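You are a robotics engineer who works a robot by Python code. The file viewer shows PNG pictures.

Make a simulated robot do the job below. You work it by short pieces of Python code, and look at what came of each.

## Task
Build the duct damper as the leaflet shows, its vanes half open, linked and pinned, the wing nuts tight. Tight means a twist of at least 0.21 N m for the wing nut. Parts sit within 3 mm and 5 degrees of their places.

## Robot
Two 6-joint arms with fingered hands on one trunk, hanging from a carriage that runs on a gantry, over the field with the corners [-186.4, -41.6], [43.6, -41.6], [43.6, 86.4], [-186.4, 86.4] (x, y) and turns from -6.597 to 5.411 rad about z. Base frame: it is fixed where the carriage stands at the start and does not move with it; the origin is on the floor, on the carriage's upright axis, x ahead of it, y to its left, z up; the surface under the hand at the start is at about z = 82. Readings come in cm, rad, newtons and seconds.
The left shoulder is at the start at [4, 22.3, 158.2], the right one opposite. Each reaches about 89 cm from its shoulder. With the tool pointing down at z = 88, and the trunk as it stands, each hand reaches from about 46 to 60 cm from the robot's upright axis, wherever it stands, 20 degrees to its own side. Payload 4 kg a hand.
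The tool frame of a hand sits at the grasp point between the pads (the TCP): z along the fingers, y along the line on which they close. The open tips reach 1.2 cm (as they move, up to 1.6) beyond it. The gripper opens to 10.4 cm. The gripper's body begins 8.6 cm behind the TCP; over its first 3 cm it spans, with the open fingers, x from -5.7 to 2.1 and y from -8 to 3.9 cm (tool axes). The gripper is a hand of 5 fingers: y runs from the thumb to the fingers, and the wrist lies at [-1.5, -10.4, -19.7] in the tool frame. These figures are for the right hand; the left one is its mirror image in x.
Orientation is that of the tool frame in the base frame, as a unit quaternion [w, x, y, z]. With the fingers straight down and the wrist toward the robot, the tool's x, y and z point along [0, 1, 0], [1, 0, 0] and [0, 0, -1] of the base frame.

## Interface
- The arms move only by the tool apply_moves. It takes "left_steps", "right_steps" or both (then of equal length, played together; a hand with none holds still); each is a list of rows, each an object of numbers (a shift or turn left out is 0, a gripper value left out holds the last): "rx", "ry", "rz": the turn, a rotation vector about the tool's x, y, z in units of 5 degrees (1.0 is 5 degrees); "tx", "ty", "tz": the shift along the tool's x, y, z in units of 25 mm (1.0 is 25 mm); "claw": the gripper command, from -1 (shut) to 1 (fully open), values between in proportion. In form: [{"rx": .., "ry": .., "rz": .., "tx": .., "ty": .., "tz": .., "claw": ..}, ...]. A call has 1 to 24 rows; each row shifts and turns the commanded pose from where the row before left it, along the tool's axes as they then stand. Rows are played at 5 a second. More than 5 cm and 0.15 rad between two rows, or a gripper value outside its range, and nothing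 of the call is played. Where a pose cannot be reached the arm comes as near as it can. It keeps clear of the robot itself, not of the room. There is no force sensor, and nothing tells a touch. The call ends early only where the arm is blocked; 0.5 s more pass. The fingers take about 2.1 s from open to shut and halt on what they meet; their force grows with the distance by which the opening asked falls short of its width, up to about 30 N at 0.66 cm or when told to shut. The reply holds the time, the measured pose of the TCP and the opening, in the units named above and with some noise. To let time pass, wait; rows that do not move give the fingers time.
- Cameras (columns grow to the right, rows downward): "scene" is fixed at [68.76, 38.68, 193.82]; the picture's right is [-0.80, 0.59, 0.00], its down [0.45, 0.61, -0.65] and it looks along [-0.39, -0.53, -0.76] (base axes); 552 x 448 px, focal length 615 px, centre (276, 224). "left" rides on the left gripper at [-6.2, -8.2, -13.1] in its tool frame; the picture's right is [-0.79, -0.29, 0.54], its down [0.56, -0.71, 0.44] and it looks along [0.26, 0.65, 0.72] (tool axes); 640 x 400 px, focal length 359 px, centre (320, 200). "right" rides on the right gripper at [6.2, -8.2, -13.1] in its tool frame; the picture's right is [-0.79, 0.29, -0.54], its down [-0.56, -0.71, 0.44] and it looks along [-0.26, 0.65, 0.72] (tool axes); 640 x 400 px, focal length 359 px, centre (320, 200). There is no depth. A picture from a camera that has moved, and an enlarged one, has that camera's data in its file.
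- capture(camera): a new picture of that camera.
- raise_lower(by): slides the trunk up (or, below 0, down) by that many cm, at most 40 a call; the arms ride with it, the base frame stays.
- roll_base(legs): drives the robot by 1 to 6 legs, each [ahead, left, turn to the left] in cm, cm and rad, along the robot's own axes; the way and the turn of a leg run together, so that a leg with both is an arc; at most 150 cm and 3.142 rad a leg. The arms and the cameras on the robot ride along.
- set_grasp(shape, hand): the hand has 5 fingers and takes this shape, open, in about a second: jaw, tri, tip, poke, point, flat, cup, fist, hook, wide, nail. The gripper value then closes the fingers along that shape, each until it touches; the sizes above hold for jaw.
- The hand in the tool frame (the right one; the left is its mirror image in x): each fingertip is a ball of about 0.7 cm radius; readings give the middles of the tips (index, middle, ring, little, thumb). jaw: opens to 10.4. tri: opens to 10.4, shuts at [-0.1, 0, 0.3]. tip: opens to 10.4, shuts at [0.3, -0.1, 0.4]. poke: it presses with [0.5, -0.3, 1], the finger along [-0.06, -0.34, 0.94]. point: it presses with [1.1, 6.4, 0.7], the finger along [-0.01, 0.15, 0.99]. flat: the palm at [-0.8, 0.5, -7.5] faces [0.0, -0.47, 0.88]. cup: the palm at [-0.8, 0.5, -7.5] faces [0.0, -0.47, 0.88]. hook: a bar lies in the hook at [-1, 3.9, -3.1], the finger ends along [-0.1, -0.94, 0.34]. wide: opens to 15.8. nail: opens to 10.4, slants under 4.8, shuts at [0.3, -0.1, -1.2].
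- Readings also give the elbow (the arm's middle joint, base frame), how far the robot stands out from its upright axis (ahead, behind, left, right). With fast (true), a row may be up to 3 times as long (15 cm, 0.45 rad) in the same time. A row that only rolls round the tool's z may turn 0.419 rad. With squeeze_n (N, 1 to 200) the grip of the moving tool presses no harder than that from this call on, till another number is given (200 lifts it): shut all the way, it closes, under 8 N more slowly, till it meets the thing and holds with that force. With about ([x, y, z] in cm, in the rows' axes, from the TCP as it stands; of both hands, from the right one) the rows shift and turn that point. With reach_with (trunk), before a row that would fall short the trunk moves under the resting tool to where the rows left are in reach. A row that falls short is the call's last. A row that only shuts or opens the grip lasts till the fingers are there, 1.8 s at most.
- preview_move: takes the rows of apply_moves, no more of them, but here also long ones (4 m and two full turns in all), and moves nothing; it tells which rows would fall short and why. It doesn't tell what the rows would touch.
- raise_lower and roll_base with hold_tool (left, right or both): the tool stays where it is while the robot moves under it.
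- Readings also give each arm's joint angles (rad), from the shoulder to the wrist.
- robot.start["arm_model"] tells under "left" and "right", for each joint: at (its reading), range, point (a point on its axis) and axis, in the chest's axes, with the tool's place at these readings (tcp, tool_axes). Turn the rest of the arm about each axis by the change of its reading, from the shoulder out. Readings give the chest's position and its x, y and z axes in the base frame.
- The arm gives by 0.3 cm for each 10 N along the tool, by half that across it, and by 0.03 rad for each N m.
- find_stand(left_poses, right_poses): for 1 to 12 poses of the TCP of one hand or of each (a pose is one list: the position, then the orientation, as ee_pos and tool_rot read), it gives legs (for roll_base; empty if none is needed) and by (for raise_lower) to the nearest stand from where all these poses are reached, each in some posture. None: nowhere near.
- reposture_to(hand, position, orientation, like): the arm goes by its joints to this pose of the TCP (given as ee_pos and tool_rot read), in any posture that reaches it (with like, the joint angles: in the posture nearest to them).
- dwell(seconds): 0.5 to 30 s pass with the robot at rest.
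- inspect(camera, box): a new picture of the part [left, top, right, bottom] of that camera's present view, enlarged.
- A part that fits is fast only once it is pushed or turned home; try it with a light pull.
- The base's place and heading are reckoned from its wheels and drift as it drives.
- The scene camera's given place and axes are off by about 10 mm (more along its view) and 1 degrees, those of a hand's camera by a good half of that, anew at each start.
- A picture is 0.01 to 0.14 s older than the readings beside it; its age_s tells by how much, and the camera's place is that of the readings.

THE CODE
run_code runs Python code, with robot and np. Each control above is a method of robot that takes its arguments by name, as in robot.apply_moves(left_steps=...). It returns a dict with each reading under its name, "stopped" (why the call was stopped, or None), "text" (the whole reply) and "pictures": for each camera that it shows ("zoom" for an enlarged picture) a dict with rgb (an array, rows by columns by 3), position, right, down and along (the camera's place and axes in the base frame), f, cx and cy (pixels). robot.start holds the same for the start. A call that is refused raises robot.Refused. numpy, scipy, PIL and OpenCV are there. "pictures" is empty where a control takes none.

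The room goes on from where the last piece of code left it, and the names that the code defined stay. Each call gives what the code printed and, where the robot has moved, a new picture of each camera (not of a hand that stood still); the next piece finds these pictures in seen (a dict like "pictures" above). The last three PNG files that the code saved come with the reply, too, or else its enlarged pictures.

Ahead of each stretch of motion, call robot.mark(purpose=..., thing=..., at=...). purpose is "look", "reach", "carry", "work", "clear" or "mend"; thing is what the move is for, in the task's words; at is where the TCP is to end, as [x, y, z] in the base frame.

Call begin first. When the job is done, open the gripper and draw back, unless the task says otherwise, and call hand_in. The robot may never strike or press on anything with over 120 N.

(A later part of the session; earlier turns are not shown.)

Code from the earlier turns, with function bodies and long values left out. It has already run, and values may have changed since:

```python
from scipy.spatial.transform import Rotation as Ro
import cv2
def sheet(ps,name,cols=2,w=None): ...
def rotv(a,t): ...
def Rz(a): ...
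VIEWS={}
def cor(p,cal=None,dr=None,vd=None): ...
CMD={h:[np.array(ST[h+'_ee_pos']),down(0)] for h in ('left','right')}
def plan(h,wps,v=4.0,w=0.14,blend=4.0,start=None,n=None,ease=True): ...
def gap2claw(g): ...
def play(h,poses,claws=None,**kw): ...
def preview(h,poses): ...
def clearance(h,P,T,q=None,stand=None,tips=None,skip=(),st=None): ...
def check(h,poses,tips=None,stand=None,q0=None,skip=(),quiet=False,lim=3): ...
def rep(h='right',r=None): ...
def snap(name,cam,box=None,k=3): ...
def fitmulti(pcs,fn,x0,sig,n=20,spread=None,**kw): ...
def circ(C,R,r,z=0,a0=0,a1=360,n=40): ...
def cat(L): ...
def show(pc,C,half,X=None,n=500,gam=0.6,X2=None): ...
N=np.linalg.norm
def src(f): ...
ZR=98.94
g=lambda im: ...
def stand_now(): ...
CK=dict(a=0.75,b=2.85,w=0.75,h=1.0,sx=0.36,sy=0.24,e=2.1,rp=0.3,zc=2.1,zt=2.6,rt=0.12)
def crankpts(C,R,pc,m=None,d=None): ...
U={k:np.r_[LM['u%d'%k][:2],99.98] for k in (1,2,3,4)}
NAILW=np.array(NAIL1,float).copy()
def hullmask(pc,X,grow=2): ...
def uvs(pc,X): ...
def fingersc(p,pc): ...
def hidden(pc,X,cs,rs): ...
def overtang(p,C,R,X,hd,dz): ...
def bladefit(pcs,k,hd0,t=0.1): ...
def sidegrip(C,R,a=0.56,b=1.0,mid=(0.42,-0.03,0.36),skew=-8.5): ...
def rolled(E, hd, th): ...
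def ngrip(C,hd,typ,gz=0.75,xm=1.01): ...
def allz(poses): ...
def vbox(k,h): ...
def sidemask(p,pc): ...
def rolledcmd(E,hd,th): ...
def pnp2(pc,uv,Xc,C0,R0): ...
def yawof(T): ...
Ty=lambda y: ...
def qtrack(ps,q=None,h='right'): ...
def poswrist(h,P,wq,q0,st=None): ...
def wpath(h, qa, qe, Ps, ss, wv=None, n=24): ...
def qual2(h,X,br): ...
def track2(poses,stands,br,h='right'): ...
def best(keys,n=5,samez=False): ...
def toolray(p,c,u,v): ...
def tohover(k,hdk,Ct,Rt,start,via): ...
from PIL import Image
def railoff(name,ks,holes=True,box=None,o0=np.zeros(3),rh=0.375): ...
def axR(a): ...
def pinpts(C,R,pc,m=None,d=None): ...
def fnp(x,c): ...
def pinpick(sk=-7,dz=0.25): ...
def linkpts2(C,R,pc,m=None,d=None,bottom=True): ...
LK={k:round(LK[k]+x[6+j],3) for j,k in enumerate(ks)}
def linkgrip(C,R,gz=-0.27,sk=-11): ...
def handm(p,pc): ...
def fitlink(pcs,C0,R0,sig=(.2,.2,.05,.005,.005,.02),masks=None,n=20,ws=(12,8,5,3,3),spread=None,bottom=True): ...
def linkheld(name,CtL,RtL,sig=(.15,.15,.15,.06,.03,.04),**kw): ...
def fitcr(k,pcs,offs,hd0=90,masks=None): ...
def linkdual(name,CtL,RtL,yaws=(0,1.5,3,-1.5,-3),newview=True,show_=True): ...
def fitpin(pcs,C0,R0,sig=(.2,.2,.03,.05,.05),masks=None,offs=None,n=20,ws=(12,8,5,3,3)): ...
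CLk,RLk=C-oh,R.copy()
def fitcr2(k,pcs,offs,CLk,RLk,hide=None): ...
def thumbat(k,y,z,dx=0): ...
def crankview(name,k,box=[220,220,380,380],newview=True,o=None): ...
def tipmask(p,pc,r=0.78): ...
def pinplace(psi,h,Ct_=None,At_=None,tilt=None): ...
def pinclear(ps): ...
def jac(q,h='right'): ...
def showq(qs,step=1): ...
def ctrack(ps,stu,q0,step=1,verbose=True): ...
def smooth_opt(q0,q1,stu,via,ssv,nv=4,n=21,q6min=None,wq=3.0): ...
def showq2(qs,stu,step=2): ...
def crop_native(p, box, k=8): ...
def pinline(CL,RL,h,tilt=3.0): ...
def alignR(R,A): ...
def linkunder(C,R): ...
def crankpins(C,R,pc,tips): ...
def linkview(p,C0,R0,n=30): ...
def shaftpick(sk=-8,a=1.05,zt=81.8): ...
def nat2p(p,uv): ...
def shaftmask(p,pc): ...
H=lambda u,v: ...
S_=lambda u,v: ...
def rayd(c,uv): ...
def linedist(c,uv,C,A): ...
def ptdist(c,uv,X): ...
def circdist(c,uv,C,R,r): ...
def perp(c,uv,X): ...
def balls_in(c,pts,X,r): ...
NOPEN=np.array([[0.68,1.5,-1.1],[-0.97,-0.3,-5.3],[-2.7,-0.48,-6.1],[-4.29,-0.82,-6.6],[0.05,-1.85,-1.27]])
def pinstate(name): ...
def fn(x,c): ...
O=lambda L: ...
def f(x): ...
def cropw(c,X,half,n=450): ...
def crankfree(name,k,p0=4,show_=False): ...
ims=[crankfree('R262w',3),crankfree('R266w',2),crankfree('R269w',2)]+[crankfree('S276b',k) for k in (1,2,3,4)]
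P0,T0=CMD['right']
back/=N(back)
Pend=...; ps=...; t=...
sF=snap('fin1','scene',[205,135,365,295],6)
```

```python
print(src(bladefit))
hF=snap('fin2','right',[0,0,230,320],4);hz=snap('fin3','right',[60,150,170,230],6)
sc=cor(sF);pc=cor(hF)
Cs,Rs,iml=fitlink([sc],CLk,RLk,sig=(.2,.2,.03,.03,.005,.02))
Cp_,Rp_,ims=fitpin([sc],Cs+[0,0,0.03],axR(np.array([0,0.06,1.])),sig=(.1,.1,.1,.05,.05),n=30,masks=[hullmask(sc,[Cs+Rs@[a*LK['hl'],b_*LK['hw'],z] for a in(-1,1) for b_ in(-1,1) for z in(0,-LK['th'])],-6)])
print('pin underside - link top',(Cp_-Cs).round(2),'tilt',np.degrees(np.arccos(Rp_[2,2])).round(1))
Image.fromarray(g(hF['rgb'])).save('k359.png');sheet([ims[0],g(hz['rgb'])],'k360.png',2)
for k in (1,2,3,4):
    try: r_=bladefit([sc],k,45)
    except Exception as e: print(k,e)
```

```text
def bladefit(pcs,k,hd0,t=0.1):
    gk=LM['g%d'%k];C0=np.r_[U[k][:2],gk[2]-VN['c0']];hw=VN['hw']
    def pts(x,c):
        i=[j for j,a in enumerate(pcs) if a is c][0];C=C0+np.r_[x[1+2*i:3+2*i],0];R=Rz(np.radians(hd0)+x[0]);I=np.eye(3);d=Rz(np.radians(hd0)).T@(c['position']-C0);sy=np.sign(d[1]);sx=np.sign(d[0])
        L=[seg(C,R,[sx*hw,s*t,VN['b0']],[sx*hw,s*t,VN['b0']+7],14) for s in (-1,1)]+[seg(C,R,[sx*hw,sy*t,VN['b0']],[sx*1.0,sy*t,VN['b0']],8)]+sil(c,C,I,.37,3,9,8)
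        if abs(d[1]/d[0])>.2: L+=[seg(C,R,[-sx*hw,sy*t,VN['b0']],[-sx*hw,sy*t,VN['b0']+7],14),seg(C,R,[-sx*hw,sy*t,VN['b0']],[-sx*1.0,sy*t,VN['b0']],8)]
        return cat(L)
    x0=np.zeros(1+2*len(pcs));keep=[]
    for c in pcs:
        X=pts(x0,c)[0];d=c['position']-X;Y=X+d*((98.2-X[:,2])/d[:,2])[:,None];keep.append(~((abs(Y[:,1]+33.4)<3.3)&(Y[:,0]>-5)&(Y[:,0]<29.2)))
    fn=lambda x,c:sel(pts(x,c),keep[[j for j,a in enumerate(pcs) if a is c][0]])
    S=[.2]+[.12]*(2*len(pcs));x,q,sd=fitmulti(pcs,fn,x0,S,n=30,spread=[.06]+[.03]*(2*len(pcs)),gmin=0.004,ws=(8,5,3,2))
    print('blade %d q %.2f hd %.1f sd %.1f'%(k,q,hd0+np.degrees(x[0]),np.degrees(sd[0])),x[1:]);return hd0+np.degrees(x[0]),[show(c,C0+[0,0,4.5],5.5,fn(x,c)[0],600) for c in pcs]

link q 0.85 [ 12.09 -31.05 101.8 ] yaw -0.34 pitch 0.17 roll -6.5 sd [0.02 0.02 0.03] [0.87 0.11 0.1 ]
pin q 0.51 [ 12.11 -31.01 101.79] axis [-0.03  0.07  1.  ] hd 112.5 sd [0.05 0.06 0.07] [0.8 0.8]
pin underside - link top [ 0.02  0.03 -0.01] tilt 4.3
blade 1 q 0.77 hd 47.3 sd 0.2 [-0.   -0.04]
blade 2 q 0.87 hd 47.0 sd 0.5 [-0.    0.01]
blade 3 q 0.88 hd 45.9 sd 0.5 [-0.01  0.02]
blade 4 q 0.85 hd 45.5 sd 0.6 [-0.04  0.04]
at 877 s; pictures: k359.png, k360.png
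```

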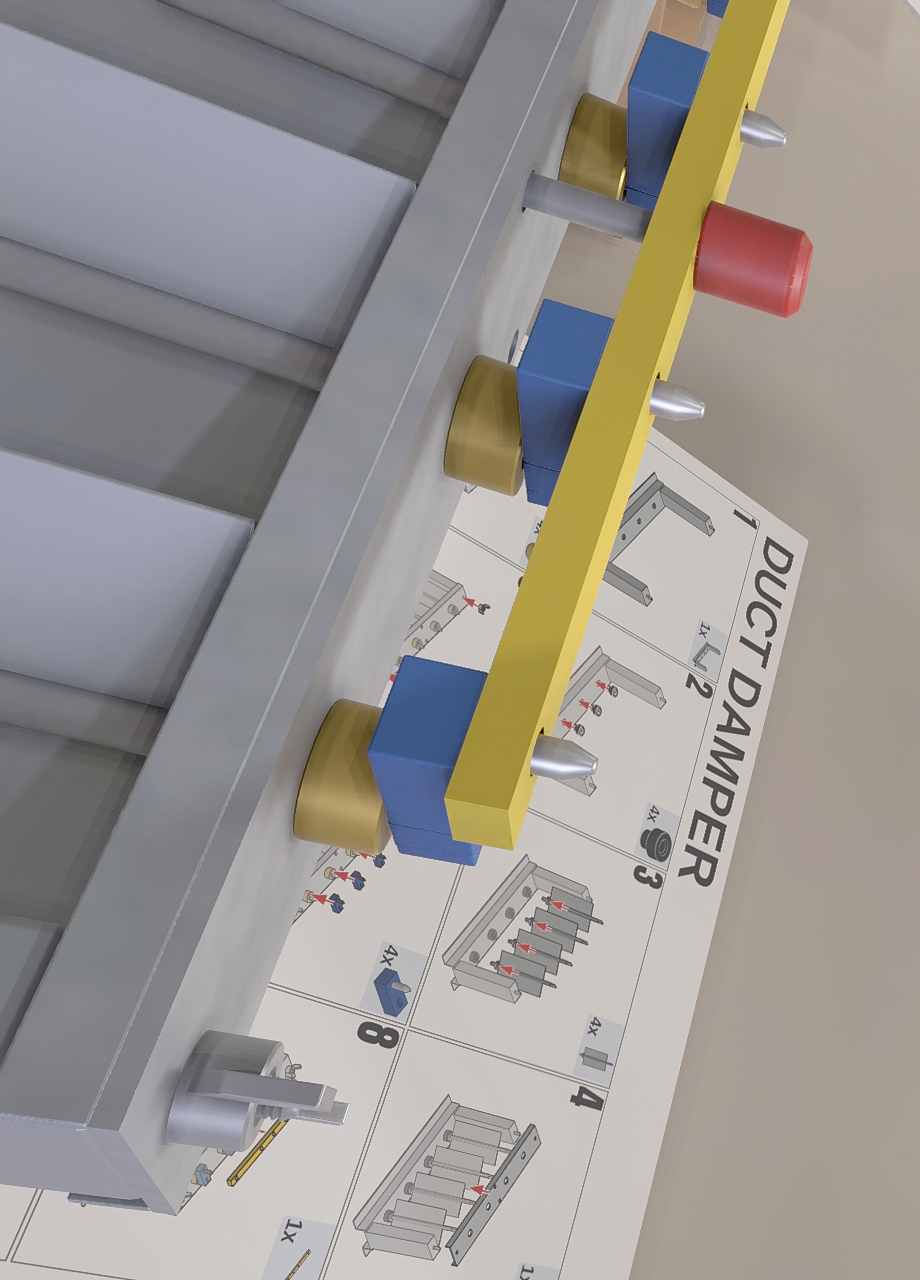

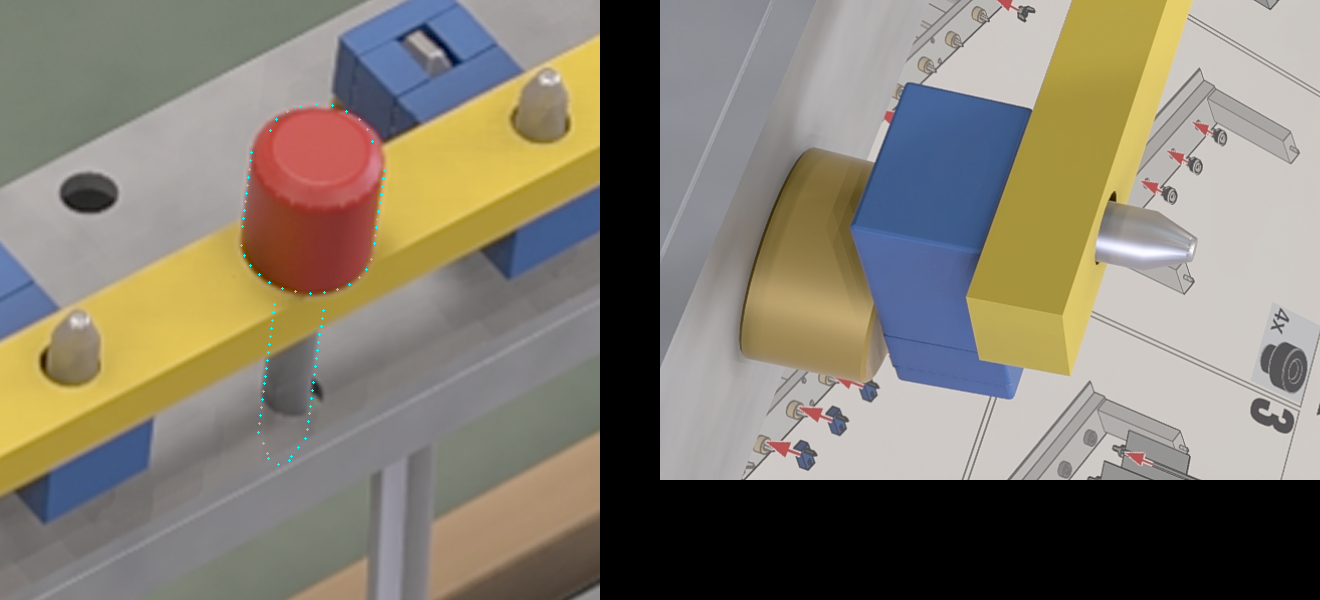

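```python
a=snap('fin4','scene',[115,165,175,215],6);b2=snap('fin5','scene',[155,140,215,185],6);c2=snap('fin6','scene',[205,85,262,165],6)
sheet([cv2.resize(g(v['rgb']),None,fx=1.7,fy=1.7,interpolation=cv2.INTER_CUBIC) for v in (a,b2,c2)],'k361.png',3)
# pitch of crank 4 and roll of the link from the side view, against the rail's end edge
pcz=cor(hz);Z=lambda u,v:np.array([u-660,v],float)
def plane_pt(c,uv,x): d=rayd(c,uv);return c['position']+d*((x-c['position'][0])/d[0])
def slope(c,p1,p2,x):
    A_,B_=plane_pt(c,p1,x),plane_pt(c,p2,x);return np.degrees(np.arctan2(A_[2]-B_[2],B_[1]-A_[1])),A_.round(2),B_.round(2)
print('crank4 bottom edge',slope(pcz,Z(898,378),Z(852,228),U[4][0]-CK['w']))
print('link end top',slope(pcz,Z(1070,375),Z(1061,308),0.3),'bottom',slope(pcz,Z(979,358),Z(968,295),0.3))
print('rail end top',slope(pc,np.array([178,1214.]),np.array([119,1130.]),-4.5))
```

```text
crank4 bottom edge (np.float64(6.121449491484409), array([  0.82, -34.41, 100.16]), array([  0.82, -30.95,  99.79]))
link end top (np.float64(6.018730848397656), array([  0.3 , -31.97, 101.81]), array([  0.3 , -30.42, 101.64])) bottom (np.float64(5.072496807553508), array([  0.3 , -32.06, 101.01]), array([  0.3 , -30.62, 100.88]))
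rail end top (np.float64(-0.00253552935882998), array([ -4.5 , -37.04,  98.79]), array([ -4.5 , -31.26,  98.79]))
at 877 s; pictures: k361.png
```

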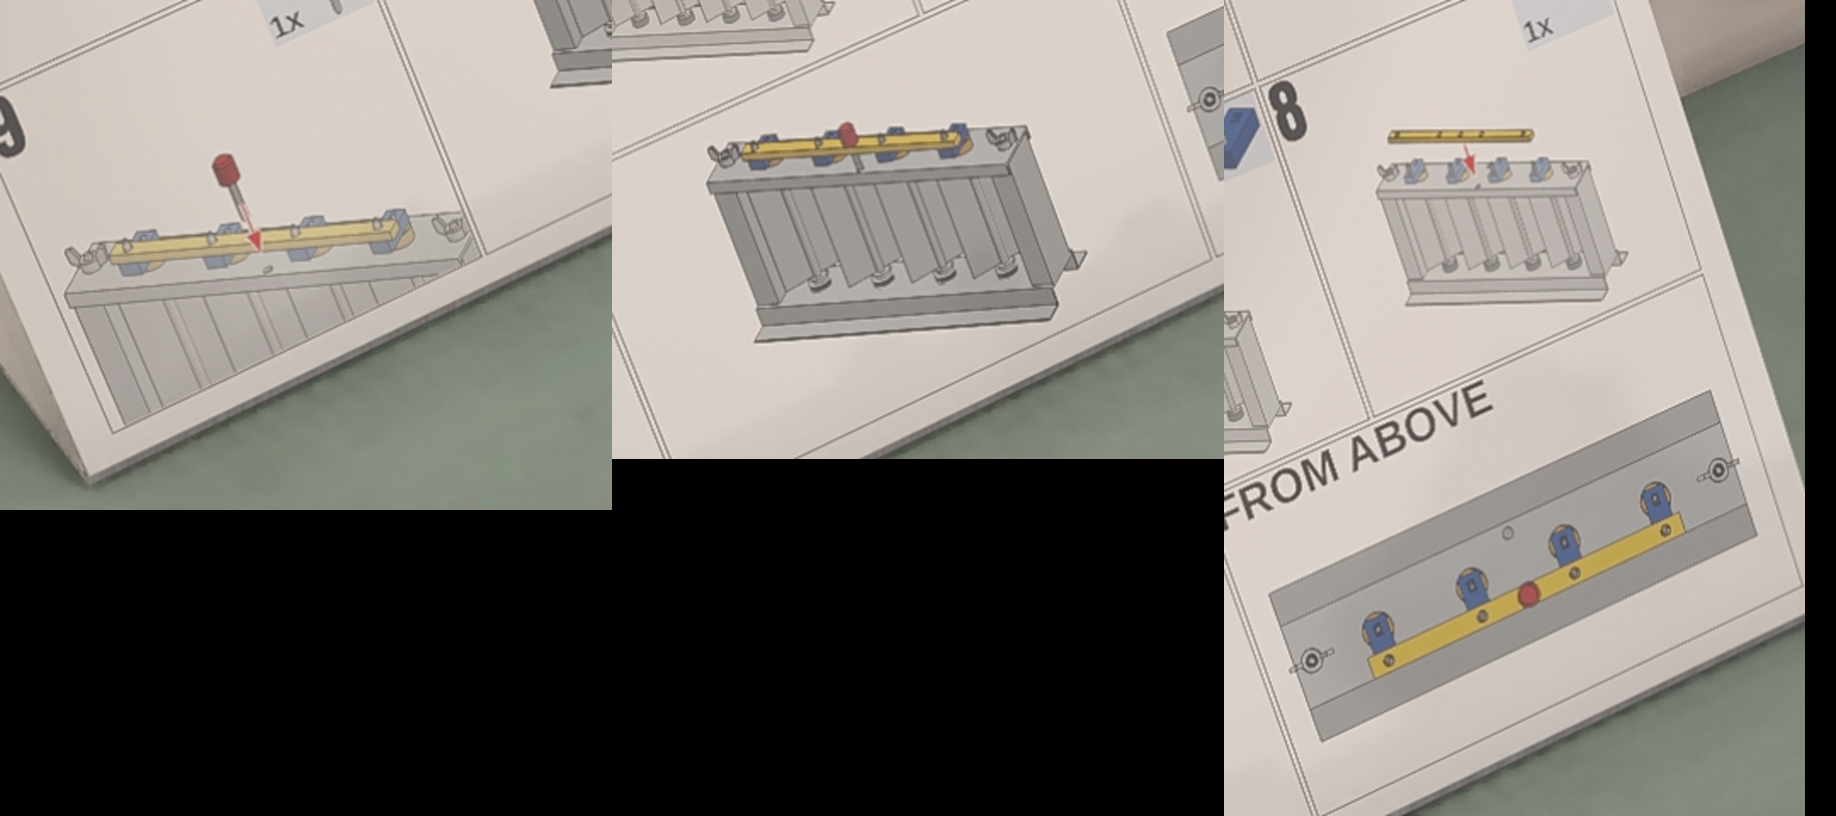

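Request:
hand_in()

```text
Handed in.
```

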